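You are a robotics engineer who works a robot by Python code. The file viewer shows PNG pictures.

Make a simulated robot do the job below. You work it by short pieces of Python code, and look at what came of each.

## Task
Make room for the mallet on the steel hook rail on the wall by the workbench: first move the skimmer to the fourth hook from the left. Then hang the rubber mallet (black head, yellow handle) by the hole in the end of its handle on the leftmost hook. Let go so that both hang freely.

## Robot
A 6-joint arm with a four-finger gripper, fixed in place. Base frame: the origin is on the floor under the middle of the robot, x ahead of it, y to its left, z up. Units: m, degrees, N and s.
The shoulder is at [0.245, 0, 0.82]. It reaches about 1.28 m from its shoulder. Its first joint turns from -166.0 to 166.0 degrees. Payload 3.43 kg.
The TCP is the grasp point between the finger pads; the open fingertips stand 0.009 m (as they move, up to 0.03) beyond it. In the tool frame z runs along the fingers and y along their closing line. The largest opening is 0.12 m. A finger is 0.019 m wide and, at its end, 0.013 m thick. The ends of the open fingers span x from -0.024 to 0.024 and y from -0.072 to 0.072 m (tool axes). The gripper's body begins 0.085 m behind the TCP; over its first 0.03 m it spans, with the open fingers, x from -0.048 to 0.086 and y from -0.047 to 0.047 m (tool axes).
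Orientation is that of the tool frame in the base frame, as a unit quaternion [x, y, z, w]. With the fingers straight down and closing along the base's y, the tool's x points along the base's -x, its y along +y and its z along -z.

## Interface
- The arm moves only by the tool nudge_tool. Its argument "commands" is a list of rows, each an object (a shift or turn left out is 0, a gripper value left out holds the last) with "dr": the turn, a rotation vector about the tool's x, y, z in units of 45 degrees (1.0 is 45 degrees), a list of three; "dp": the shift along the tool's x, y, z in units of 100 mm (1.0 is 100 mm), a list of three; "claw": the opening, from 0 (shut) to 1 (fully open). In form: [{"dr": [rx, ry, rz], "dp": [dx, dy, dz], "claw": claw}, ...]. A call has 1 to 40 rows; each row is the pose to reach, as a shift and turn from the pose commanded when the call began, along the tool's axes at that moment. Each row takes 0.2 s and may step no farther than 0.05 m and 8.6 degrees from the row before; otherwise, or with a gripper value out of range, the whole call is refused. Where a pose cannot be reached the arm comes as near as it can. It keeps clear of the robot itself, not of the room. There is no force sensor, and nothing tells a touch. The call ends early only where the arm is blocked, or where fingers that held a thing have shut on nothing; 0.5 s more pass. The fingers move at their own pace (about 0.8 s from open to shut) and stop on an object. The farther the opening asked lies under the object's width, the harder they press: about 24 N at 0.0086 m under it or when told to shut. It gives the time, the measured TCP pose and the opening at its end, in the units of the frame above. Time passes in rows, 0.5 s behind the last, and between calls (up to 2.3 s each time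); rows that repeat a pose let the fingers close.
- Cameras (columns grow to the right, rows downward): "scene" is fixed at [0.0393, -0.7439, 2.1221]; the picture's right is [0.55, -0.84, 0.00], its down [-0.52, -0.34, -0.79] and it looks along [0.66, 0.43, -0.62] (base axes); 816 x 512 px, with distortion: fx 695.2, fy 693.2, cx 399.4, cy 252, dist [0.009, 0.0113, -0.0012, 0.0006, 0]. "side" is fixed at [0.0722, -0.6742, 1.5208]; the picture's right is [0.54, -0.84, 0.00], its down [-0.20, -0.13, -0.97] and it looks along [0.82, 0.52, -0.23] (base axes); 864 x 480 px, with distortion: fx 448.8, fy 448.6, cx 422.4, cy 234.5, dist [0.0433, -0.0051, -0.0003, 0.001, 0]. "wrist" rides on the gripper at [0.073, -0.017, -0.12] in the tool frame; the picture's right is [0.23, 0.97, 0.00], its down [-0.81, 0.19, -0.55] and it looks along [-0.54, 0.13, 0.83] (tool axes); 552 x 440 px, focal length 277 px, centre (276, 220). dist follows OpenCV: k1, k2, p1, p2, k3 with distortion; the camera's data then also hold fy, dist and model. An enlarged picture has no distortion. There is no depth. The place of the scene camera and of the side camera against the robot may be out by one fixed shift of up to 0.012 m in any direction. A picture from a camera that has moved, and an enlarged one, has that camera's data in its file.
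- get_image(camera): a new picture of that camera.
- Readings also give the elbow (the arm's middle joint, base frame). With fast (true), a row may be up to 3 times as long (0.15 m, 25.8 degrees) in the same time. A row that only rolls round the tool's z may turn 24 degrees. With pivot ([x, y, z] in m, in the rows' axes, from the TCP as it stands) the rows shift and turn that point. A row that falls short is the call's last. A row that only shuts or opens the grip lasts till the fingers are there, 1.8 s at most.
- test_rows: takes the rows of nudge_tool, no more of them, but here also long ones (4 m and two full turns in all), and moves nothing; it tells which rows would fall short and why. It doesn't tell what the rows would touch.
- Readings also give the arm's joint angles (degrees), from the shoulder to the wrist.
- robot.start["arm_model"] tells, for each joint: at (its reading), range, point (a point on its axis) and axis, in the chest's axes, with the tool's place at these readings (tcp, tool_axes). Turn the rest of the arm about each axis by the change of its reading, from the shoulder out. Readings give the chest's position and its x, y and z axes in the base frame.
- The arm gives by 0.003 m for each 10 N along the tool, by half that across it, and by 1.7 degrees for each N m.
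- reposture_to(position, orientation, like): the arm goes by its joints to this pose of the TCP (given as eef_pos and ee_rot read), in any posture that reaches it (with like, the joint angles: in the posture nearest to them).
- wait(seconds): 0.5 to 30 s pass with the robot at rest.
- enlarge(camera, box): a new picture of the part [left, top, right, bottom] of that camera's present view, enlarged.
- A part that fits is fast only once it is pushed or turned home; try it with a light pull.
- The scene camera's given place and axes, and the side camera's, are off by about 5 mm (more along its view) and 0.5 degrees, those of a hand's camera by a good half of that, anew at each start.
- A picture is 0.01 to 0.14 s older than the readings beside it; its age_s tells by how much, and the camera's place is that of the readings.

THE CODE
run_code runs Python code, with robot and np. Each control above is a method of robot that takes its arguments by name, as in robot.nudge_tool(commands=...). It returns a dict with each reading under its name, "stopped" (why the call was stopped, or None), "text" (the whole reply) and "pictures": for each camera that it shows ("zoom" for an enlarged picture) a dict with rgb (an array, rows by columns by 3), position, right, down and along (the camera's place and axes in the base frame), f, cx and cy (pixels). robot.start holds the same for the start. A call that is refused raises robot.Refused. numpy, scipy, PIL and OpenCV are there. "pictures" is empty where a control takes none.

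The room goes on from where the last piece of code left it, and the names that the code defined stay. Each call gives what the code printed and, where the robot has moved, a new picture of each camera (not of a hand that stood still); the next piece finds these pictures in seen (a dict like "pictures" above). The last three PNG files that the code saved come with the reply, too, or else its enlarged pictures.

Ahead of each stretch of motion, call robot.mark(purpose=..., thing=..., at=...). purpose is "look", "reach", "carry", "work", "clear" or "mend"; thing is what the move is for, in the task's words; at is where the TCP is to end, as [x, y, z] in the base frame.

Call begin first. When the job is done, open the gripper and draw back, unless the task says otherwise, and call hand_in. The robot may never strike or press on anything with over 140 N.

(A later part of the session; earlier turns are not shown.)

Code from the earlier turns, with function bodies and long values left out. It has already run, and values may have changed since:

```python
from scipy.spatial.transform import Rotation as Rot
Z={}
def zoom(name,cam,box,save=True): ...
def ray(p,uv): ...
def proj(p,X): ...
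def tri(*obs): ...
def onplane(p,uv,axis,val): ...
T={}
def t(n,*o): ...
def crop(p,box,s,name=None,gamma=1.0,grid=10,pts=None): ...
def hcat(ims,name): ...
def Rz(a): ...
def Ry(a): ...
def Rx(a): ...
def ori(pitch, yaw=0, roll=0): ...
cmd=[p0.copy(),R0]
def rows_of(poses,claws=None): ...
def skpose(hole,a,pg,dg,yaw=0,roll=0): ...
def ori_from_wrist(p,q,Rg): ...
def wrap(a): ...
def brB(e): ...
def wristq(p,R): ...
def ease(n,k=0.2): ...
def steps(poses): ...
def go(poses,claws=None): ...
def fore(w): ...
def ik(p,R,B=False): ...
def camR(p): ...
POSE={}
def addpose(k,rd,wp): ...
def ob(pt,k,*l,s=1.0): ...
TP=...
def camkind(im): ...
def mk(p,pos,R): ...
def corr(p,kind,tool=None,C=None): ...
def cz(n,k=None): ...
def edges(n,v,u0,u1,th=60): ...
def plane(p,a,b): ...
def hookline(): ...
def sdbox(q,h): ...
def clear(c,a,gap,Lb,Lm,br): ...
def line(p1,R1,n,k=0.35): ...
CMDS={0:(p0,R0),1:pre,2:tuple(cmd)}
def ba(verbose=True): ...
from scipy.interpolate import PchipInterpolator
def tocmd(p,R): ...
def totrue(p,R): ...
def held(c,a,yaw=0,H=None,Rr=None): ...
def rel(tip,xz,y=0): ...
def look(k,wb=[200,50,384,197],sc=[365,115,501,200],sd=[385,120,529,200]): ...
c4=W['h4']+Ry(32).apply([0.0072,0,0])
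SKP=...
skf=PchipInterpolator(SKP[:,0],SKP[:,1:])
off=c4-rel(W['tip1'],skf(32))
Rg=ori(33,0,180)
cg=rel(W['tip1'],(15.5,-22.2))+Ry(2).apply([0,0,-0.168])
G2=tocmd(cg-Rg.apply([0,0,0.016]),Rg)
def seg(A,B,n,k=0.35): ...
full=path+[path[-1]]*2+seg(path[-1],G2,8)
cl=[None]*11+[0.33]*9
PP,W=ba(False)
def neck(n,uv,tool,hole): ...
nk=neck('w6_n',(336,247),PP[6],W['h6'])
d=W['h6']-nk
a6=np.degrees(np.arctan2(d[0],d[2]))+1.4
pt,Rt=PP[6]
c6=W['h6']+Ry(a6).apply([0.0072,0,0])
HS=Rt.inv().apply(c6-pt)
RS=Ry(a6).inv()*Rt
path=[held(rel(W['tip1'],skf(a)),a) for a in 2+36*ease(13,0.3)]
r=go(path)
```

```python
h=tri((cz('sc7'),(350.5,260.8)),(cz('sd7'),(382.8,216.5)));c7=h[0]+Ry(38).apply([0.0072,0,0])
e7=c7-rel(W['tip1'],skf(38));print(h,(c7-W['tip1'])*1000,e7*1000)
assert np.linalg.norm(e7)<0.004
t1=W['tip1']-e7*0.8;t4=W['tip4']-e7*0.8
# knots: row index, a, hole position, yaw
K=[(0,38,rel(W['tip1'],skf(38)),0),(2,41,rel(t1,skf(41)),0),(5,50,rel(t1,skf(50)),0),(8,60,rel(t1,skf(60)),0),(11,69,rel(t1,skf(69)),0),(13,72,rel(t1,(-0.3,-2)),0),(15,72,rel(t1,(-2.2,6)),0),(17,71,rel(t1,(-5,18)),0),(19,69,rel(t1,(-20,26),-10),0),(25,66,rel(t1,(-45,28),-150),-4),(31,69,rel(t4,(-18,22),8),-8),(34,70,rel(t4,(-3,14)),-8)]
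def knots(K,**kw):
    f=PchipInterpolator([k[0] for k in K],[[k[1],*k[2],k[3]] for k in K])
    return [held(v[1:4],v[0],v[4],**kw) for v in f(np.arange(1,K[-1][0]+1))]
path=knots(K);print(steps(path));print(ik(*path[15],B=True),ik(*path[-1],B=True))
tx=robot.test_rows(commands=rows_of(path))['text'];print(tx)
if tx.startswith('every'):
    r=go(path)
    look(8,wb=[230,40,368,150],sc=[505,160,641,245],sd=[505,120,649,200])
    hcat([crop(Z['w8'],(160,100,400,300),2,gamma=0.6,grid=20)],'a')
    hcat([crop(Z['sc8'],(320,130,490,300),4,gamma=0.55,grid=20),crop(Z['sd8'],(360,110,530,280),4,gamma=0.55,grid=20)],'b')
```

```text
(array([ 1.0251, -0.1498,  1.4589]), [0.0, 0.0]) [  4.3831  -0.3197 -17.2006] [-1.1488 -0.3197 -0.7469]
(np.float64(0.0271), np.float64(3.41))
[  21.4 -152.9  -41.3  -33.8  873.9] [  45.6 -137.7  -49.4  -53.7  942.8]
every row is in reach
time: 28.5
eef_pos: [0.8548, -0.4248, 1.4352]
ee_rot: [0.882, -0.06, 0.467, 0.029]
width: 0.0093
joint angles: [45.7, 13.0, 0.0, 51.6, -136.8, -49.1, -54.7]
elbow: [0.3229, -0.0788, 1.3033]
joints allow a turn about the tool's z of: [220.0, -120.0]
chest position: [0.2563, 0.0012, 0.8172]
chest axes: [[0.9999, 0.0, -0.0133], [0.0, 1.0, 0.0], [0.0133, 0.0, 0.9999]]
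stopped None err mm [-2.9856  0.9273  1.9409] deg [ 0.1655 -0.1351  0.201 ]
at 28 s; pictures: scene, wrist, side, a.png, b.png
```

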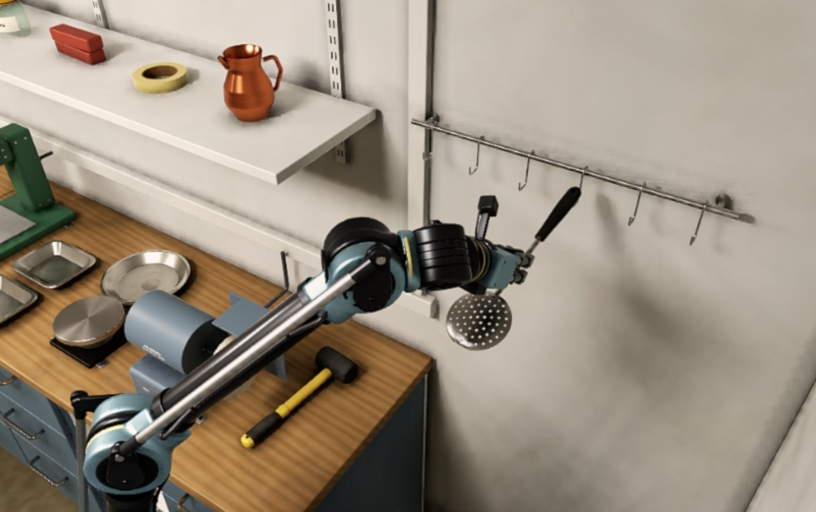

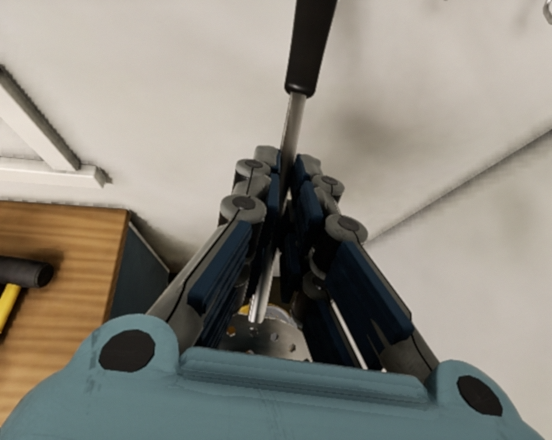

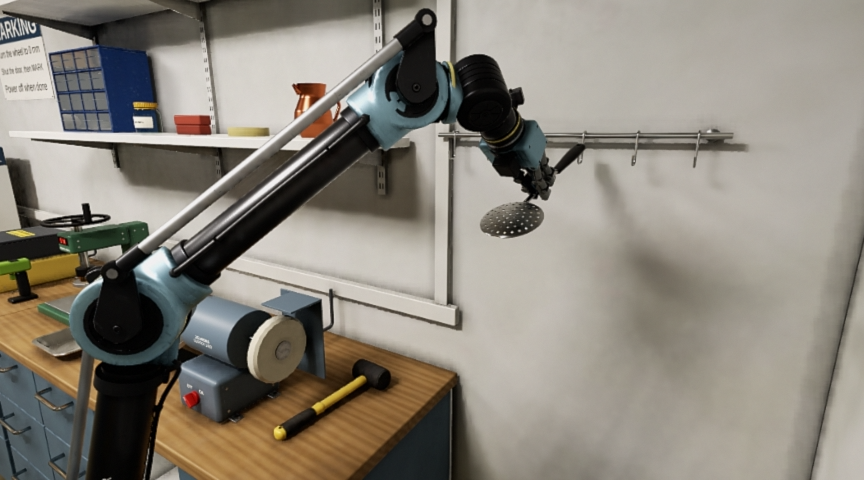

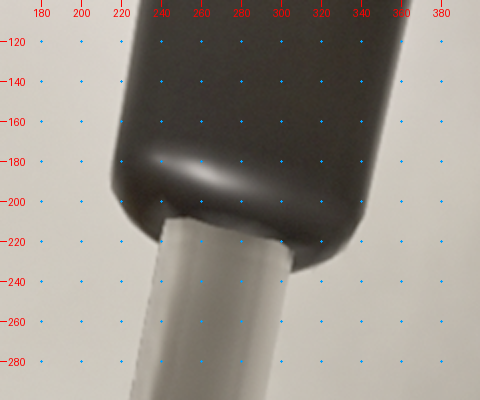

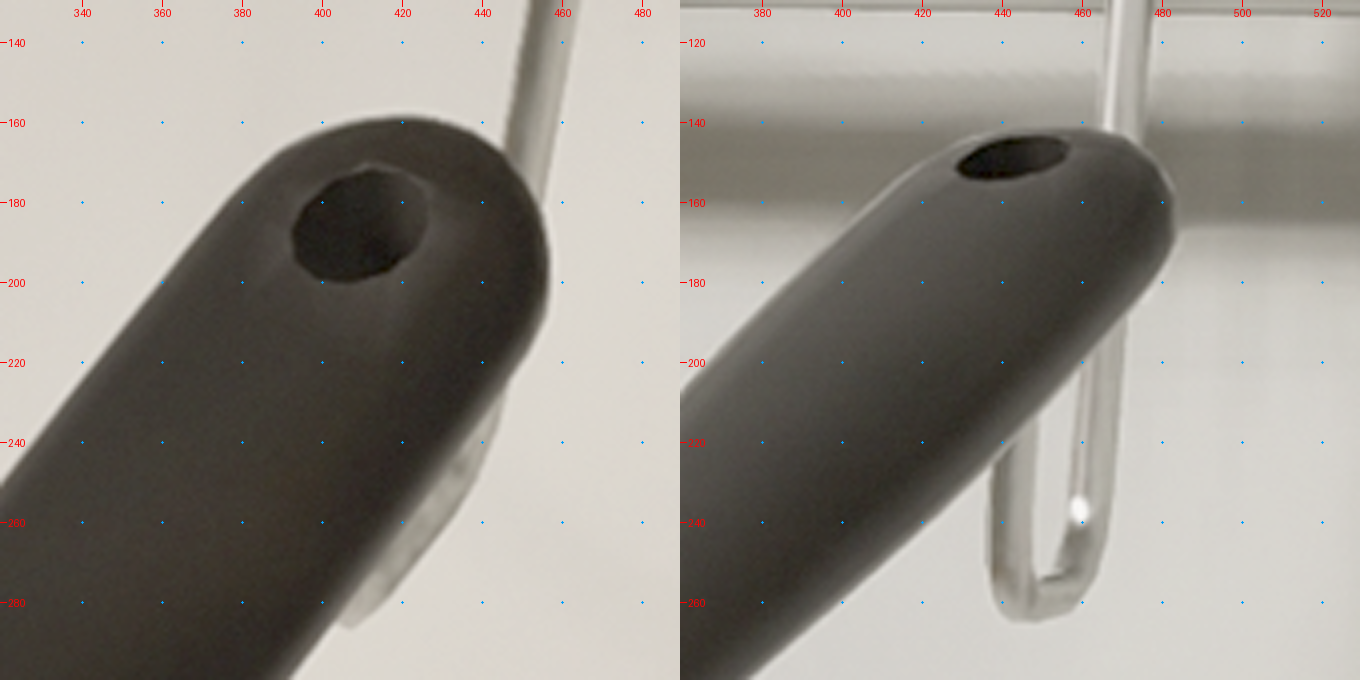

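```python
h=tri((cz('sc8'),(409.8,186.2)),(cz('sd8'),(443,149.3)));c8=h[0]+(Rz(-8)*Ry(70)).apply([0.0072,0,0])
tip4=tri((cz('sc_h4'),(379.5,355.5)),(cz('sd_h4'),(415.5,295)))[0];print(tip4,W['tip4'])
e8=c8-rel(t4,(-3,14));print(h,(c8-tip4)*1000,e8*1000)
assert np.linalg.norm(e8)<0.006
t4=tip4-e8
K=[(0,70,c8-e8,-8),(3,70,rel(t4,(-2.6,8.5)),-8),(5,70,rel(t4,(-1.3,2)),-8),(8,70,rel(t4,(0.4,-6.5)),-7),(9,69.5,rel(t4,(0.8,-8)),-7)]
path=knots(K);print(steps(path))
r=go(path)
look(9,wb=[230,40,368,150],sc=[505,160,641,245],sd=[505,120,649,200])
hcat([crop(Z['w9'],(160,100,400,300),2,gamma=0.6,grid=20)],'a')
hcat([crop(Z['sc9'],(320,170,490,340),4,gamma=0.55,grid=20),crop(Z['sd9'],(360,140,530,310),4,gamma=0.55,grid=20)],'b')
```

```text
[ 1.0267 -0.4483  1.4717] [ 1.0265 -0.4484  1.4717]
(array([ 1.0221, -0.4474,  1.4908]), [0.1, 0.1]) [-2.2038  0.5489 12.3111] [ 0.0708  0.3279 -2.3005]
(np.float64(0.0036), np.float64(0.5))
time: 30.8
eef_pos: [0.8588, -0.4298, 1.4127]
ee_rot: [0.881, -0.053, 0.47, 0.027]
width: 0.0093
joint angles: [46.0, 11.4, 0.0, 55.8, -135.8, -49.6, -56.1]
elbow: [0.3128, -0.0721, 1.3089]
joints allow a turn about the tool's z of: [220.0, -110.0]
chest position: [0.2562, 0.0012, 0.8173]
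chest axes: [[0.9999, 0.0, -0.0132], [0.0, 1.0, 0.0], [0.0132, 0.0, 0.9999]]
stopped None err mm [-2.0061 -0.4756  1.2439] deg [0.0307 0.0136 0.0179]
at 31 s; pictures: scene, wrist, side, a.png, b.png
```

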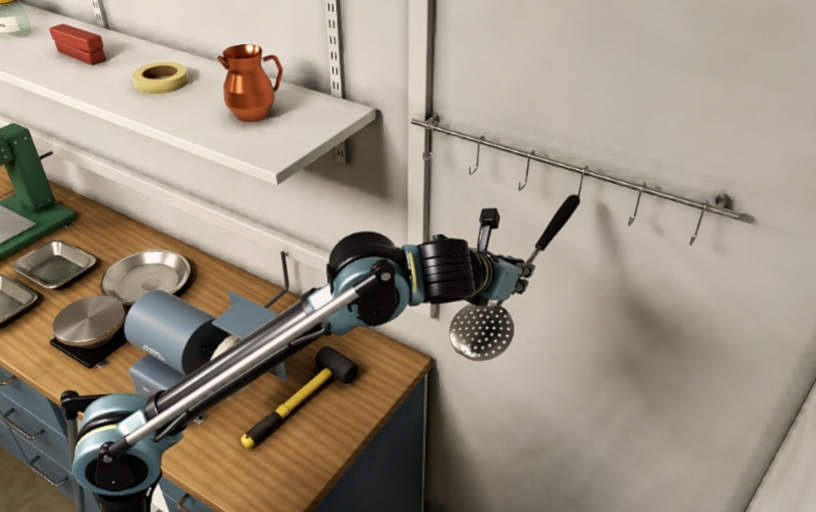

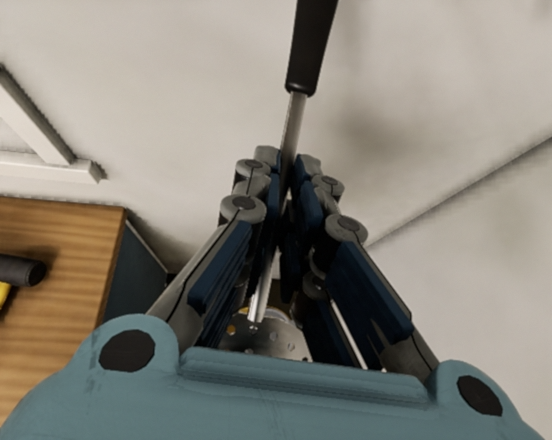

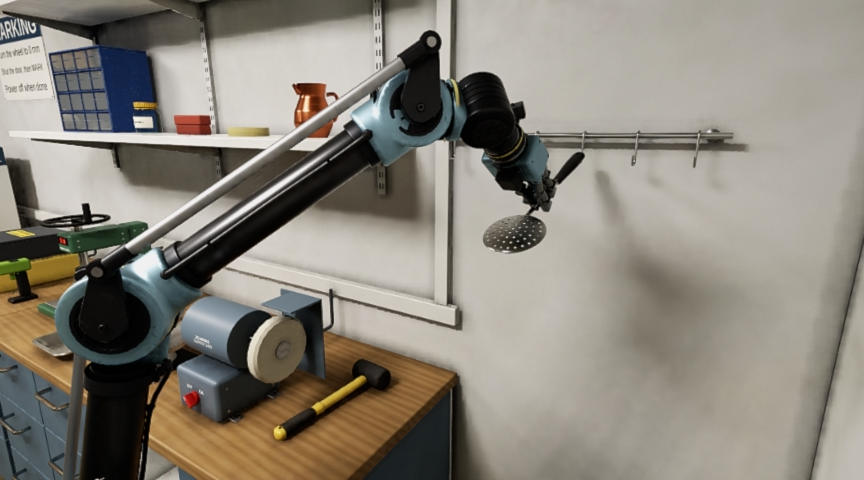

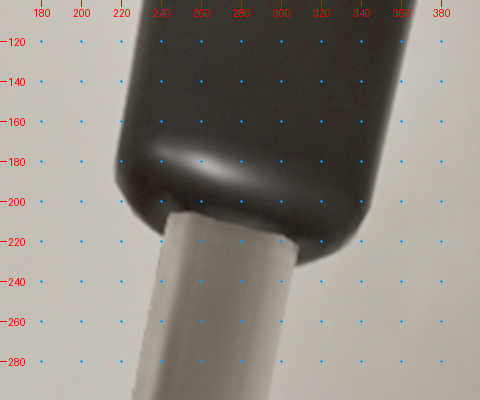

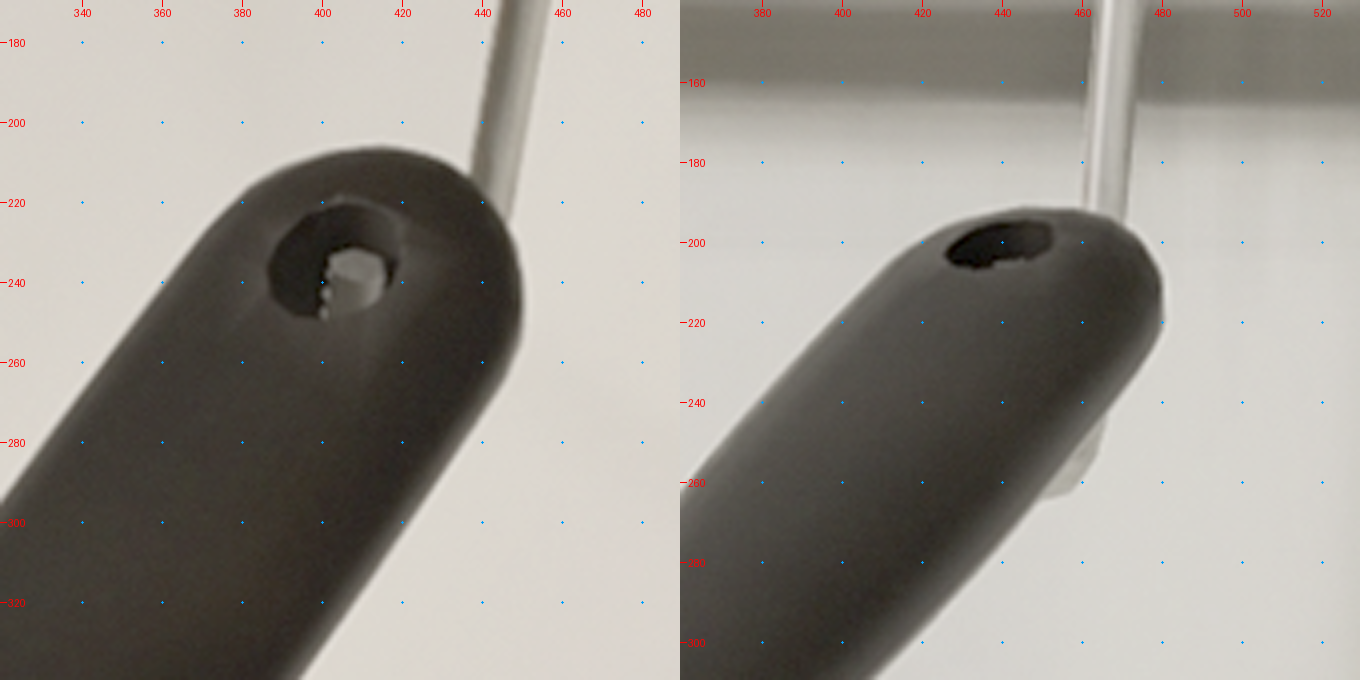

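```python
h=tri((cz('sc9'),(403.7,234.7)),(cz('sd9'),(439.7,201)));c9=h[0]+(Rz(-7)*Ry(69.5)).apply([0.0072,0,0])
e9=c9-rel(t4,(0.8,-8));print(h,(c9-tip4)*1000,e9*1000,e8*1000)
zoom('w9_n','wrist',[170,270,308,380],False)
for n in('w6','w7','w8','w9'):
    g=Z[n]['rgb'].mean(2).astype(float)
    out=[]
    for v in(10,100):
        row=g[v-3:v+4].mean(0);u0,u1=edges(n,v,150,450,70)
        bl=row[u0-10:u0-5].mean();br=row[u1+5:u1+10].mean();dl=row[u0+3:u0+6].mean();dr=row[u1-6:u1-3].mean()
        a=u0-4+np.clip((row[u0-4:u0+3]-dl)/(bl-dl),0,1).sum();b=u1+4-np.clip((row[u1-3:u1+4]-dr)/(br-dr),0,1).sum()
        out+=[a,b,b-a]
    print(n,np.round(out,1))
hcat([crop(Z['w7_n'],(140,140,440,340),2,grid=20),crop(Z['w9_n'],(140,140,440,340),2,grid=20)],'a')
```

```text
(array([ 1.0238, -0.4475,  1.4735]), [0.1, 0.1]) [-0.4473  0.574  -4.9294] [-1.1765  0.9019  0.7701] [ 0.0708  0.3279 -2.3005]
w6 [242.2 385.4 143.2 228.9 363.2 134.3]
w7 [241.4 384.4 143.  228.2 362.6 134.4]
w8 [243.5 386.8 143.3 230.1 365.1 134.9]
w9 [245.6 389.9 144.4 231.7 367.6 135.9]
at 31 s; pictures: a.png
```

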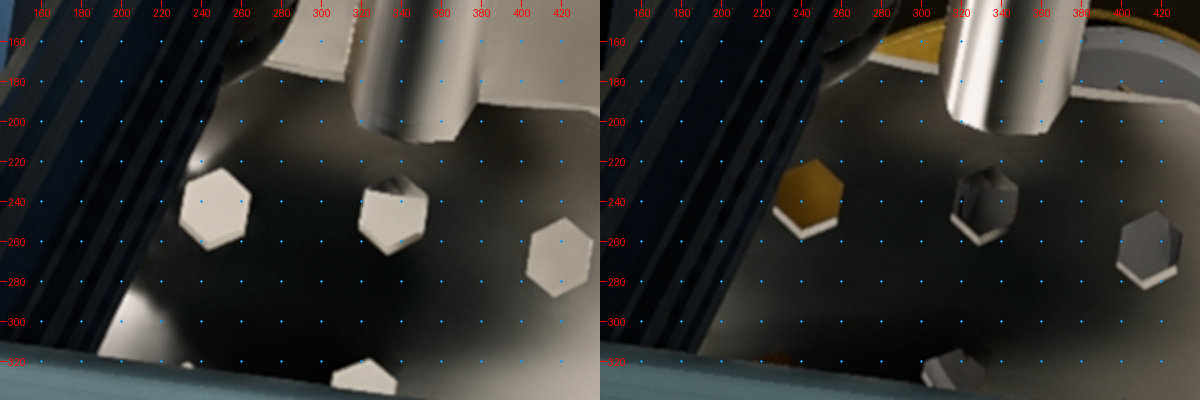

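```python
pt,Rt=totrue(*cmd)
HS=HS+Rt.inv().apply(e9-e8);RS=Ry(1.0)*RS
def ee(a): return np.array([np.interp(a,[2,38,70],[x,y,z]) for x,y,z in zip([0,0.0003,-0.0008],[-0.0009,0.0003,-0.0012],e8)])
K=[(0,68.5,c9-e8,-7)]+[(i,a,rel(tip4,skf(a))-ee(a),yw) for i,a,yw in((3,67,-6.5),(5,62,-5),(7,55,-3.5),(9,48,-2),(11,41,-0.5),(13,38,0))]
path=knots(K);print(steps(path))
r=go(path)
def slipchk(n):
    g=Z[n]['rgb'].mean(2).astype(float);out=[]
    for v in(10,100):
        row=g[v-3:v+4].mean(0);u0,u1=edges(n,v,150,450,70)
        bl=row[u0-10:u0-5].mean();br=row[u1+5:u1+10].mean();dl=row[u0+3:u0+6].mean();dr=row[u1-6:u1-3].mean()
        a=u0-4+np.clip((row[u0-4:u0+3]-dl)/(bl-dl),0,1).sum();b=u1+4-np.clip((row[u1-3:u1+4]-dr)/(br-dr),0,1).sum()
        out+=[a,b,b-a]
    print(n,np.round(out,1))
look(10,wb=[230,40,368,150],sc=[505,160,641,245],sd=[505,120,649,200]);slipchk('w10')
hcat([crop(Z['sc10'],(320,190,490,360),4,gamma=0.55,grid=20),crop(Z['sd10'],(360,160,530,330),4,gamma=0.55,grid=20)],'b')
```

```text
(np.float64(0.0132), np.float64(3.94))
time: 33.6
eef_pos: [0.9127, -0.4495, 1.3246]
ee_rot: [0.723, 0.002, 0.691, 0.0]
width: 0.0093
joint angles: [47.8, 7.7, 0.0, 86.0, -92.4, -47.8, -88.5]
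elbow: [0.2893, -0.0482, 1.3138]
joints allow a turn about the tool's z of: [260.0, -80.0]
chest position: [0.2564, 0.0006, 0.8165]
chest axes: [[0.9999, 0.0, -0.0128], [0.0, 1.0, -0.0002], [0.0128, 0.0002, 0.9999]]
stopped None err mm [-6.0568  1.0661  3.7721] deg [-0.1963 -0.7536 -0.0989]
w10 [252.  397.6 145.6 236.7 376.3 139.7]
at 34 s; pictures: scene, wrist, side, b.png
```

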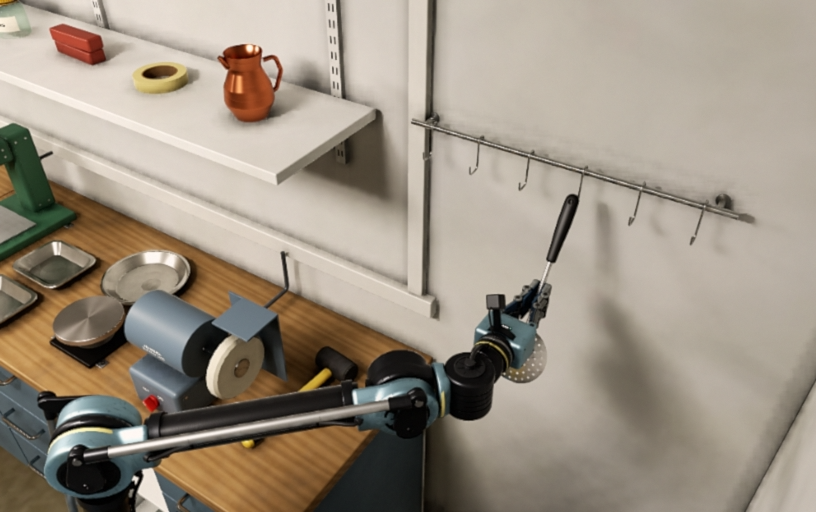

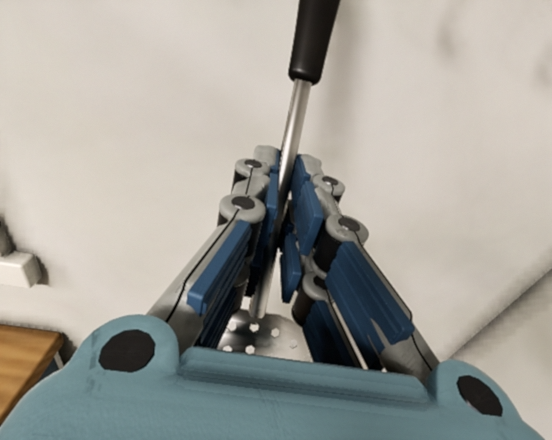

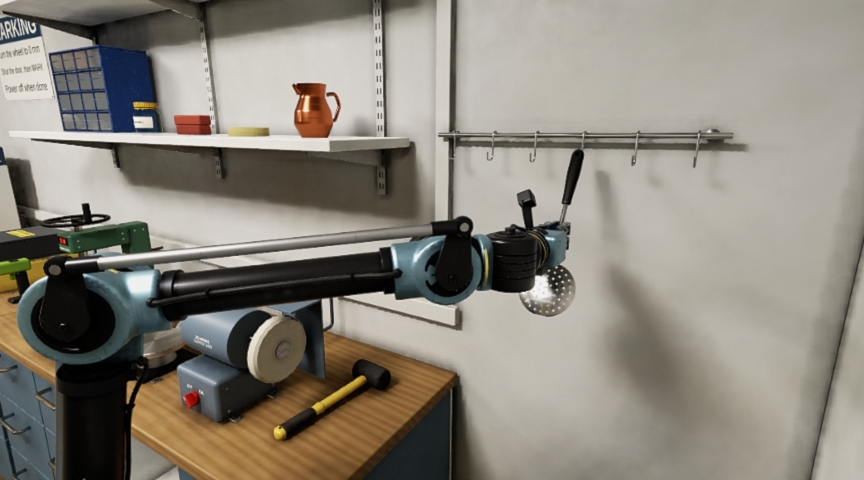

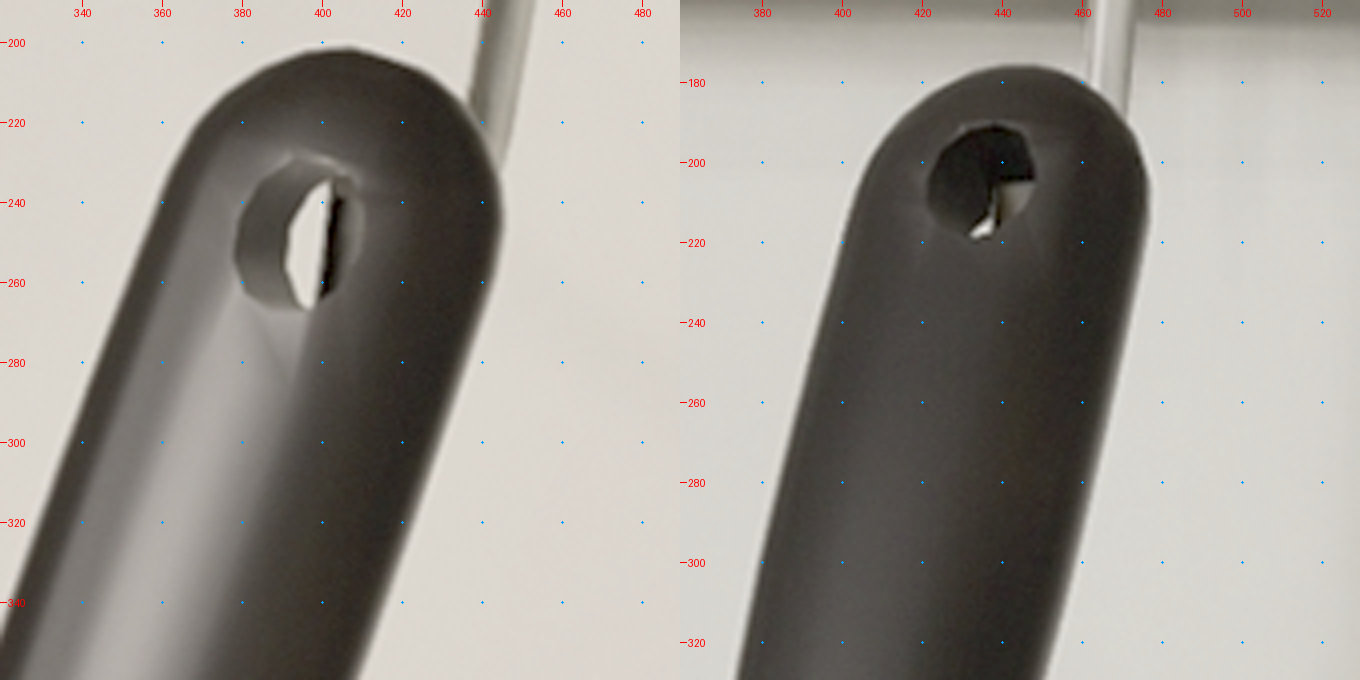

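```python
h=tri((cz('sc10'),(394.5,248.3)),(cz('sd10'),(435,205.3)));print(h,(h[0]-tip4)*1000)
zoom('w10_n','wrist',[170,270,308,380],False);zoom('sc10_g','scene',[450,250,610,350],False);zoom('sd10_g','side',[470,195,690,317],False)
hcat([crop(Z['w10'],(160,40,400,240),2,gamma=0.6,grid=20),crop(Z['w10_n'],(140,140,440,340),2,grid=20)],'a')
hcat([crop(Z['sc10_g'],(200,0,600,510),2,grid=20),crop(Z['sd10_g'],(150,0,500,480),2,grid=20)],'b')
addpose(10,r,Z['w10']);print(totrue(*cmd)[0]);P10=POSE.pop(10)
```

```text
(array([ 1.0174, -0.4475,  1.4724]), [0.1, 0.1]) [-9.2779  0.8503  0.7144]
pose 10 [ 0.9127 -0.4495  1.3246] [ 0.9129 -0.4484  1.3257] [0.0666 0.0815 0.1556]
[ 0.9166 -0.4498  1.3214]
at 34 s; pictures: a.png, b.png
```

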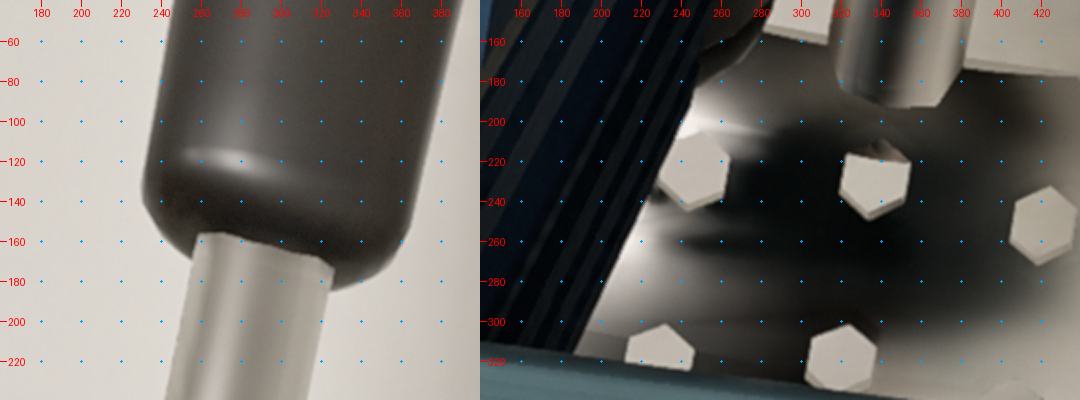

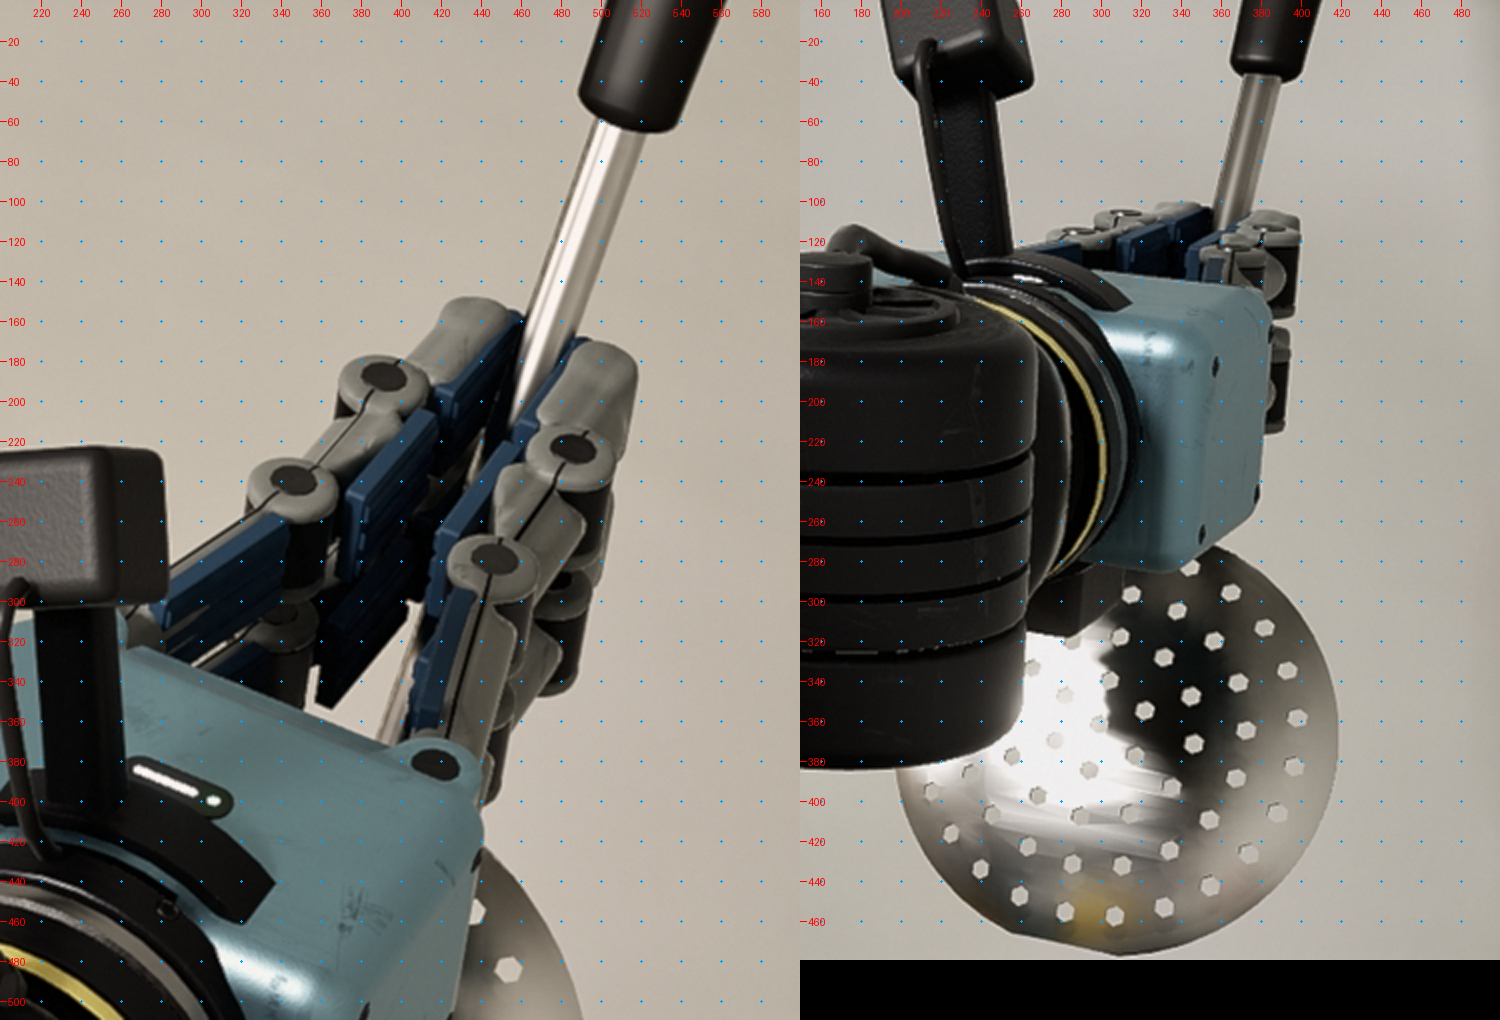

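```python
pt=(P10[0][0]+P10[1][0])/2;Rt=Rot.concatenate([P10[0][1],P10[1][1]]).mean()
nk=neck('w10_n',(337,229.5),(pt,Rt),h[0]);d=h[0]-nk;a10=np.degrees(np.arctan2(d[0],d[2]))+1.4
c10=h[0]+Ry(a10).apply([0.0072,0,0]);print(a10,(c10-tip4)*1000,HS,Rt.inv().apply(c10-pt))
HS=Rt.inv().apply(c10-pt);RS=Ry(a10).inv()*Rt
def tipat(tip,a,up,n): return tip-Ry(a).apply([n/1000,0,up/1000])
pc,Rc_=totrue(*cmd);a_now=(Rc_*RS.inv()).as_rotvec(degrees=True)[1];print(a_now)
K=[(0,a_now,pc+Rc_.apply(HS),0),(3,a10+2,tipat(tip4,a10+2,3.6,0.8),0),(6,46,tipat(tip4,46,2.6,0),-1),(10,61,tipat(tip4,61,1.4,-0.8),-5),(13,72,tipat(tip4,72,0.8,-1.5),-7.5),(15,76,tipat(tip4,76,0.6,-2),-8)]
path=knots(K);print(steps(path),ik(*path[-1],B=True))
robot.mark(purpose='mend',thing='skimmer',at=path[-1][0].tolist())
r=go(path)
look(11,wb=[230,40,368,150],sc=[505,160,641,245],sd=[505,120,649,200]);slipchk('w11')
hcat([crop(Z['sc11'],(350,180,470,300),6,gamma=0.55,grid=10),crop(Z['sd11'],(380,160,500,280),6,gamma=0.55,grid=10)],'b')
```

```text
35.90595724880971 [-3.446   0.8503 -3.508 ] [ 0.1412 -0.0011  0.109 ] [ 0.1478 -0.0008  0.104 ]
36.50678941627626
(np.float64(0.0128), np.float64(4.12)) [  44.4 -146.8  -54.   -47.6  972.5]
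time: 37.2
eef_pos: [0.8522, -0.4263, 1.4328]
ee_rot: [0.914, -0.062, 0.401, 0.027]
width: 0.0093
joint angles: [44.5, 19.3, 0.0, 44.3, -146.2, -53.5, -48.2]
elbow: [0.3632, -0.1157, 1.2882]
joints allow a turn about the tool's z of: [220.0, -120.0]
chest position: [0.2569, 0.0004, 0.8163]
chest axes: [[0.9999, 0.0, -0.0135], [0.0, 1.0, 0.0001], [0.0135, -0.0001, 0.9999]]
stopped None err mm [-1.8143 -0.46    1.8734] deg [ 0.2093 -0.2299 -0.008 ]
w11 [250.7 397.  146.3 235.6 375.8 140.2]
at 37 s; pictures: scene, wrist, side, b.png
```

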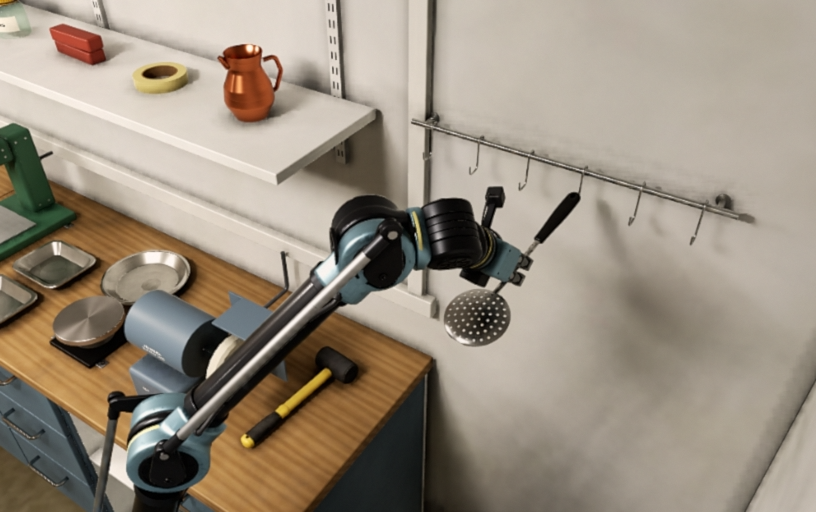

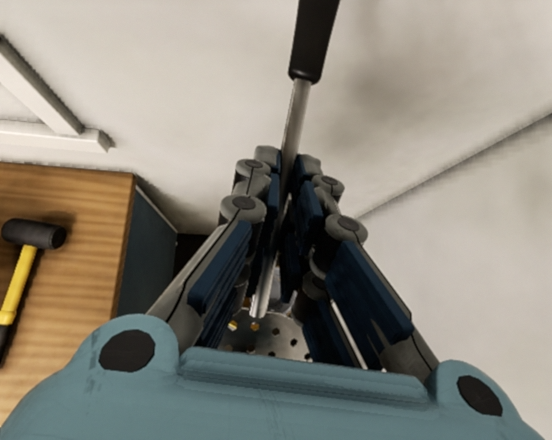

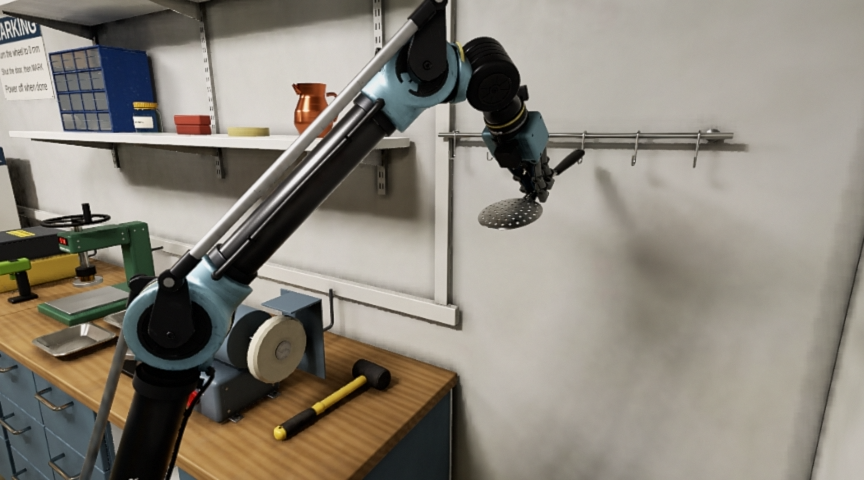

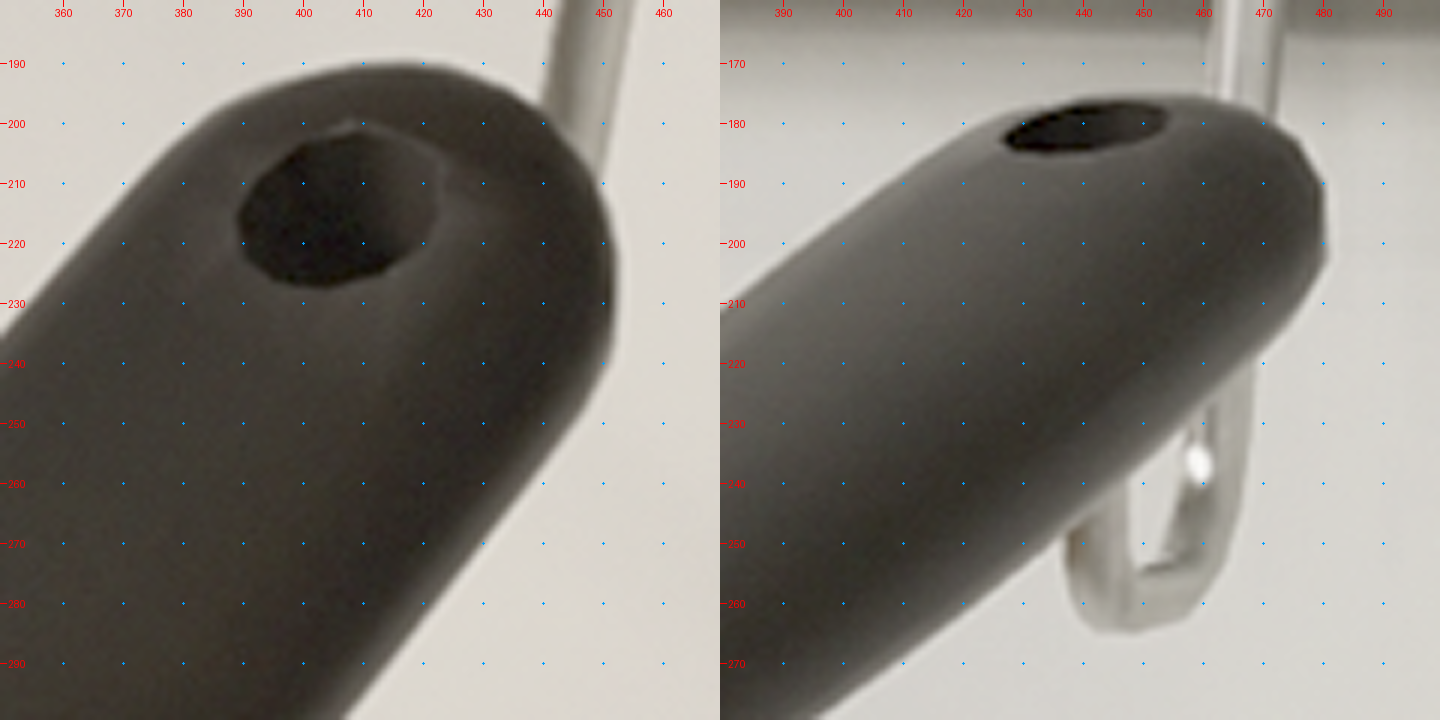

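```python
h=tri((cz('sc11'),(406.7,214.3)),(cz('sd11'),(441,181)));c11=h[0]+(Rz(-8)*Ry(76)).apply([0.0072,0,0])
print(h,(c11-tip4)*1000,(c11-K[-1][2])*1000)
zoom('w11_m','wrist',[0,200,225,380],False);zoom('w11_c','wrist',[70,130,185,222],False);addpose(11,r,Z['w11']);CMDS[11]=tuple(cmd)
zoom('sc11_h1','scene',[365,115,501,200],False);zoom('sd11_h1','side',[385,120,529,200],False)
hcat([crop(Z['w11_m'],(0,0,220,440),2,gamma=0.6,grid=20),crop(Z['w11_c'],(220,130,400,300),3,grid=20)],'a')
hcat([crop(Z['sc11_h1'],(320,200,420,300),6,grid=10),crop(Z['sd11_h1'],(350,160,450,260),6,grid=10)],'b')
```

```text
(array([ 1.0241, -0.4472,  1.4801]), [0.1, 0.1]) [-0.8876  0.859   1.4793] [-0.7893  0.859   3.5651]
pose 11 [ 0.8522 -0.4263  1.4328] [ 0.8511 -0.4247  1.4328] [-0.1067 -0.0853  0.0816]
at 37 s; pictures: a.png, b.png
```

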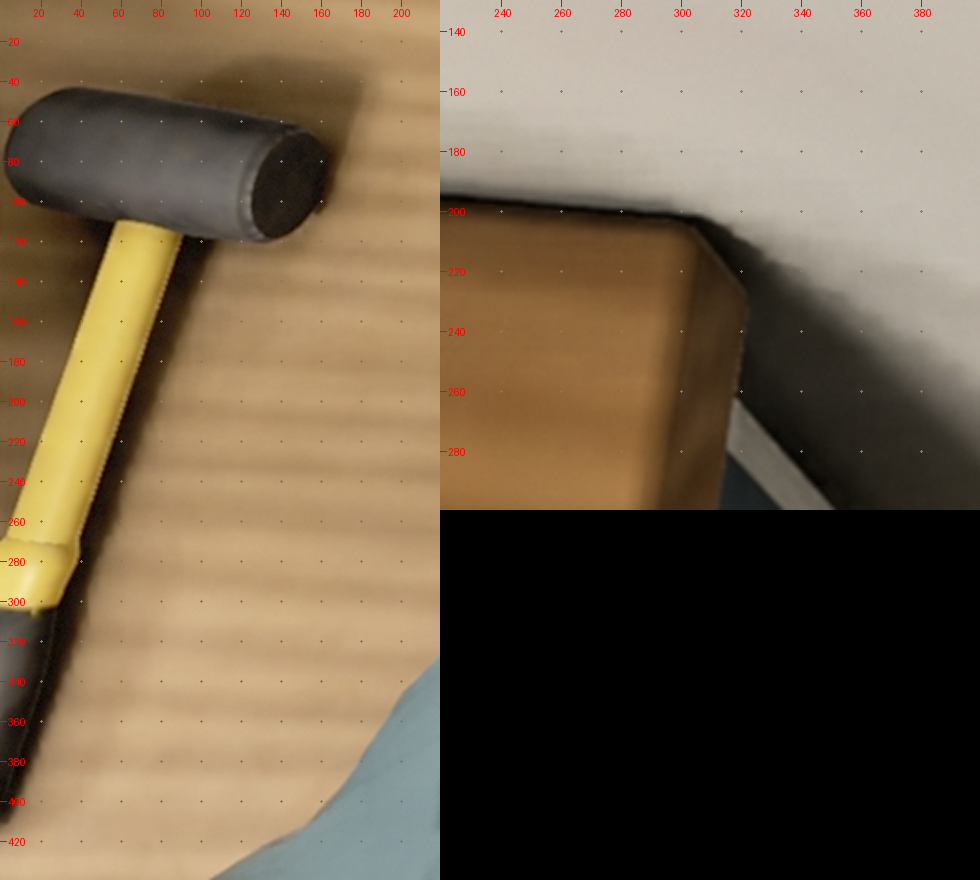

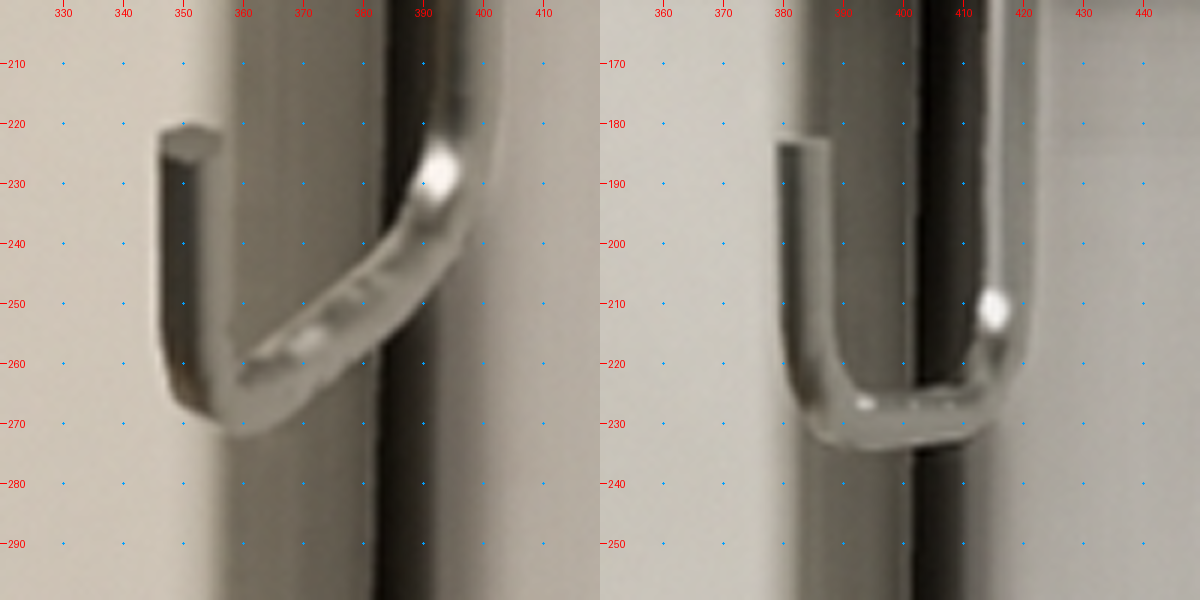

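```python
pc,Rc_=totrue(*cmd);HS=Rc_.inv().apply(c11-pc)
K=[(0,76,c11,-8),(2,76,rel(tip4,(-0.5,-0.5),0.2),-8),(5,76,rel(tip4,(0.4,-6.5)),-7.5),(8,75.5,rel(tip4,(1.1,-10.5)),-7)]
robot.mark(purpose='carry',thing='skimmer',at=[1.024,-0.448,1.268])
r=go(knots(K))
look(12,wb=[230,40,368,150],sc=[505,160,641,245],sd=[505,120,649,200]);slipchk('w12')
hcat([crop(Z['sc12'],(350,200,470,320),6,gamma=0.55,grid=10),crop(Z['sd12'],(380,180,500,300),6,gamma=0.55,grid=10)],'b')
```

```text
time: 39.1
eef_pos: [0.8539, -0.4303, 1.4173]
ee_rot: [0.913, -0.052, 0.404, 0.027]
width: 0.0093
joint angles: [44.9, 17.4, 0.0, 48.0, -145.3, -53.8, -49.9]
elbow: [0.3483, -0.1046, 1.2931]
joints allow a turn about the tool's z of: [220.0, -120.0]
chest position: [0.2569, 0.0005, 0.8163]
chest axes: [[0.9999, 0.0, -0.0134], [0.0, 1.0, 0.0001], [0.0134, -0.0001, 0.9999]]
stopped None err mm [-2.0676 -0.4879 -0.1156] deg [-0.2105 -0.0648  0.0407]
w12 [251.4 398.2 146.8 235.9 376.6 140.6]
at 39 s; pictures: scene, wrist, side, b.png
```

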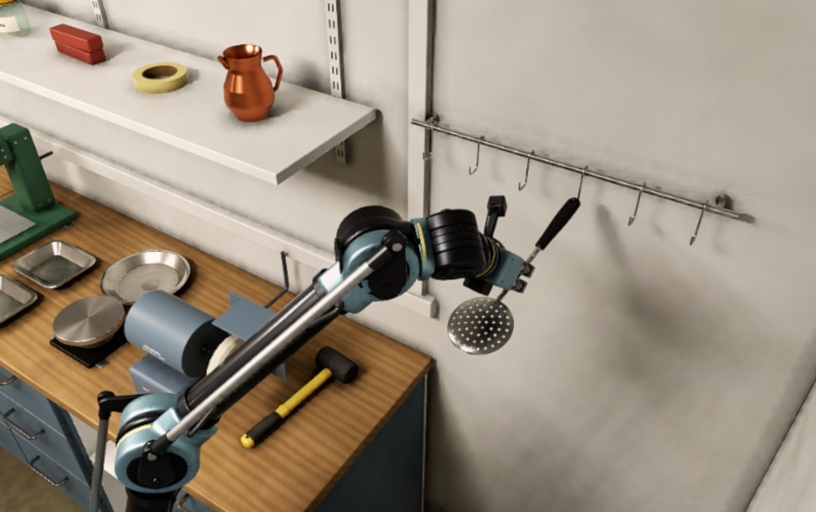

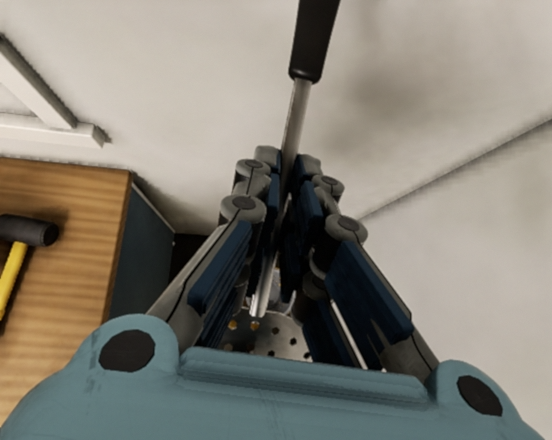

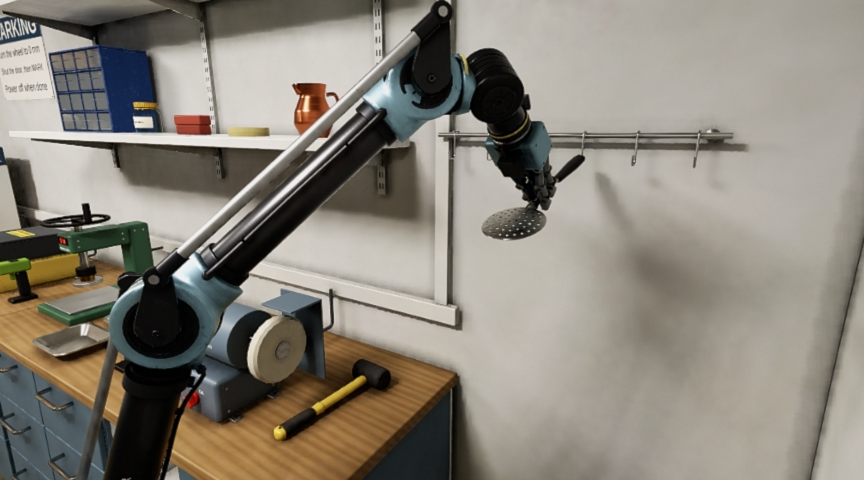

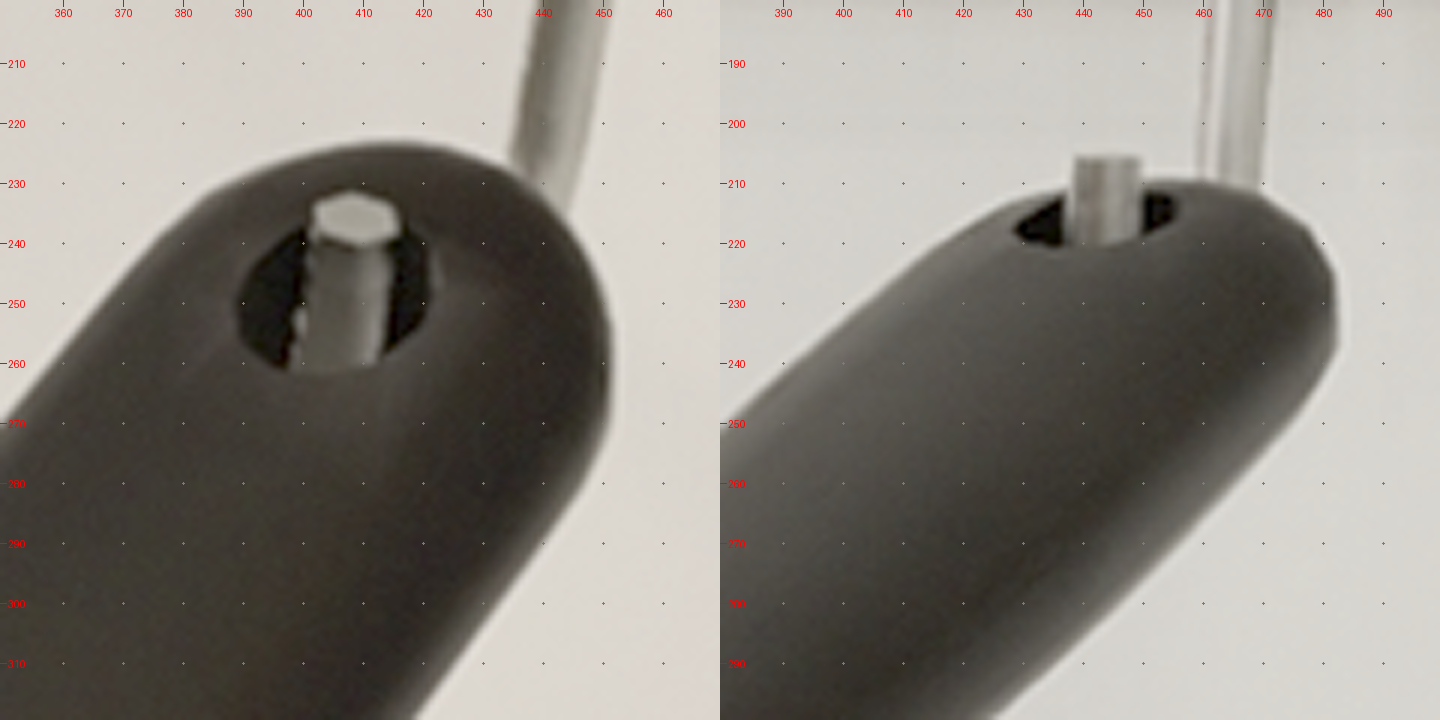

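```python
h=tri((cz('sc12'),(405.8,248.7)),(cz('sd12'),(442.7,216.5)));c12=h[0]+(Rz(-7)*Ry(75.5)).apply([0.0072,0,0]);print(h,(c12-tip4)*1000)
pc,Rc_=totrue(*cmd);HS=Rc_.inv().apply(c12-pc)
K=[(0,75.5,c12,-7),(2,72,rel(tip4,(1.4,-11.2)),-6.5),(5,61,rel(tip4,(2.5,-13)),-4),(8,50,rel(tip4,(3.8,-14.9)),-1.5),(10,46,rel(tip4,(4.4,-15.5)),-1)]
r=go(knots(K))
look(13,wb=[230,40,368,150],sc=[505,160,641,245],sd=[505,120,649,200]);slipchk('w13')
hcat([crop(Z['sc13'],(350,210,470,330),6,gamma=0.55,grid=10),crop(Z['sd13'],(380,190,500,310),6,gamma=0.55,grid=10)],'b')
```

```text
(array([ 1.0251, -0.4484,  1.4683]), [0.0, 0.0]) [  0.1889  -0.3242 -10.37  ]
time: 41.5
eef_pos: [0.8979, -0.4481, 1.3334]
ee_rot: [0.777, -0.004, 0.629, 0.007]
width: 0.0093
joint angles: [48.2, 7.1, 0.0, 79.5, -105.2, -48.3, -80.0]
elbow: [0.2867, -0.045, 1.3161]
joints allow a turn about the tool's z of: [250.0, -90.0]
chest position: [0.2564, 0.0005, 0.8165]
chest axes: [[0.9999, 0.0, -0.0128], [0.0, 1.0, 0.0], [0.0128, 0.0, 0.9999]]
stopped None err mm [-4.9554  0.4889  1.5291] deg [-0.0689 -0.8215 -0.0428]
w13 [252.2 399.  146.9 236.8 377.5 140.7]
at 42 s; pictures: scene, wrist, side, b.png
```

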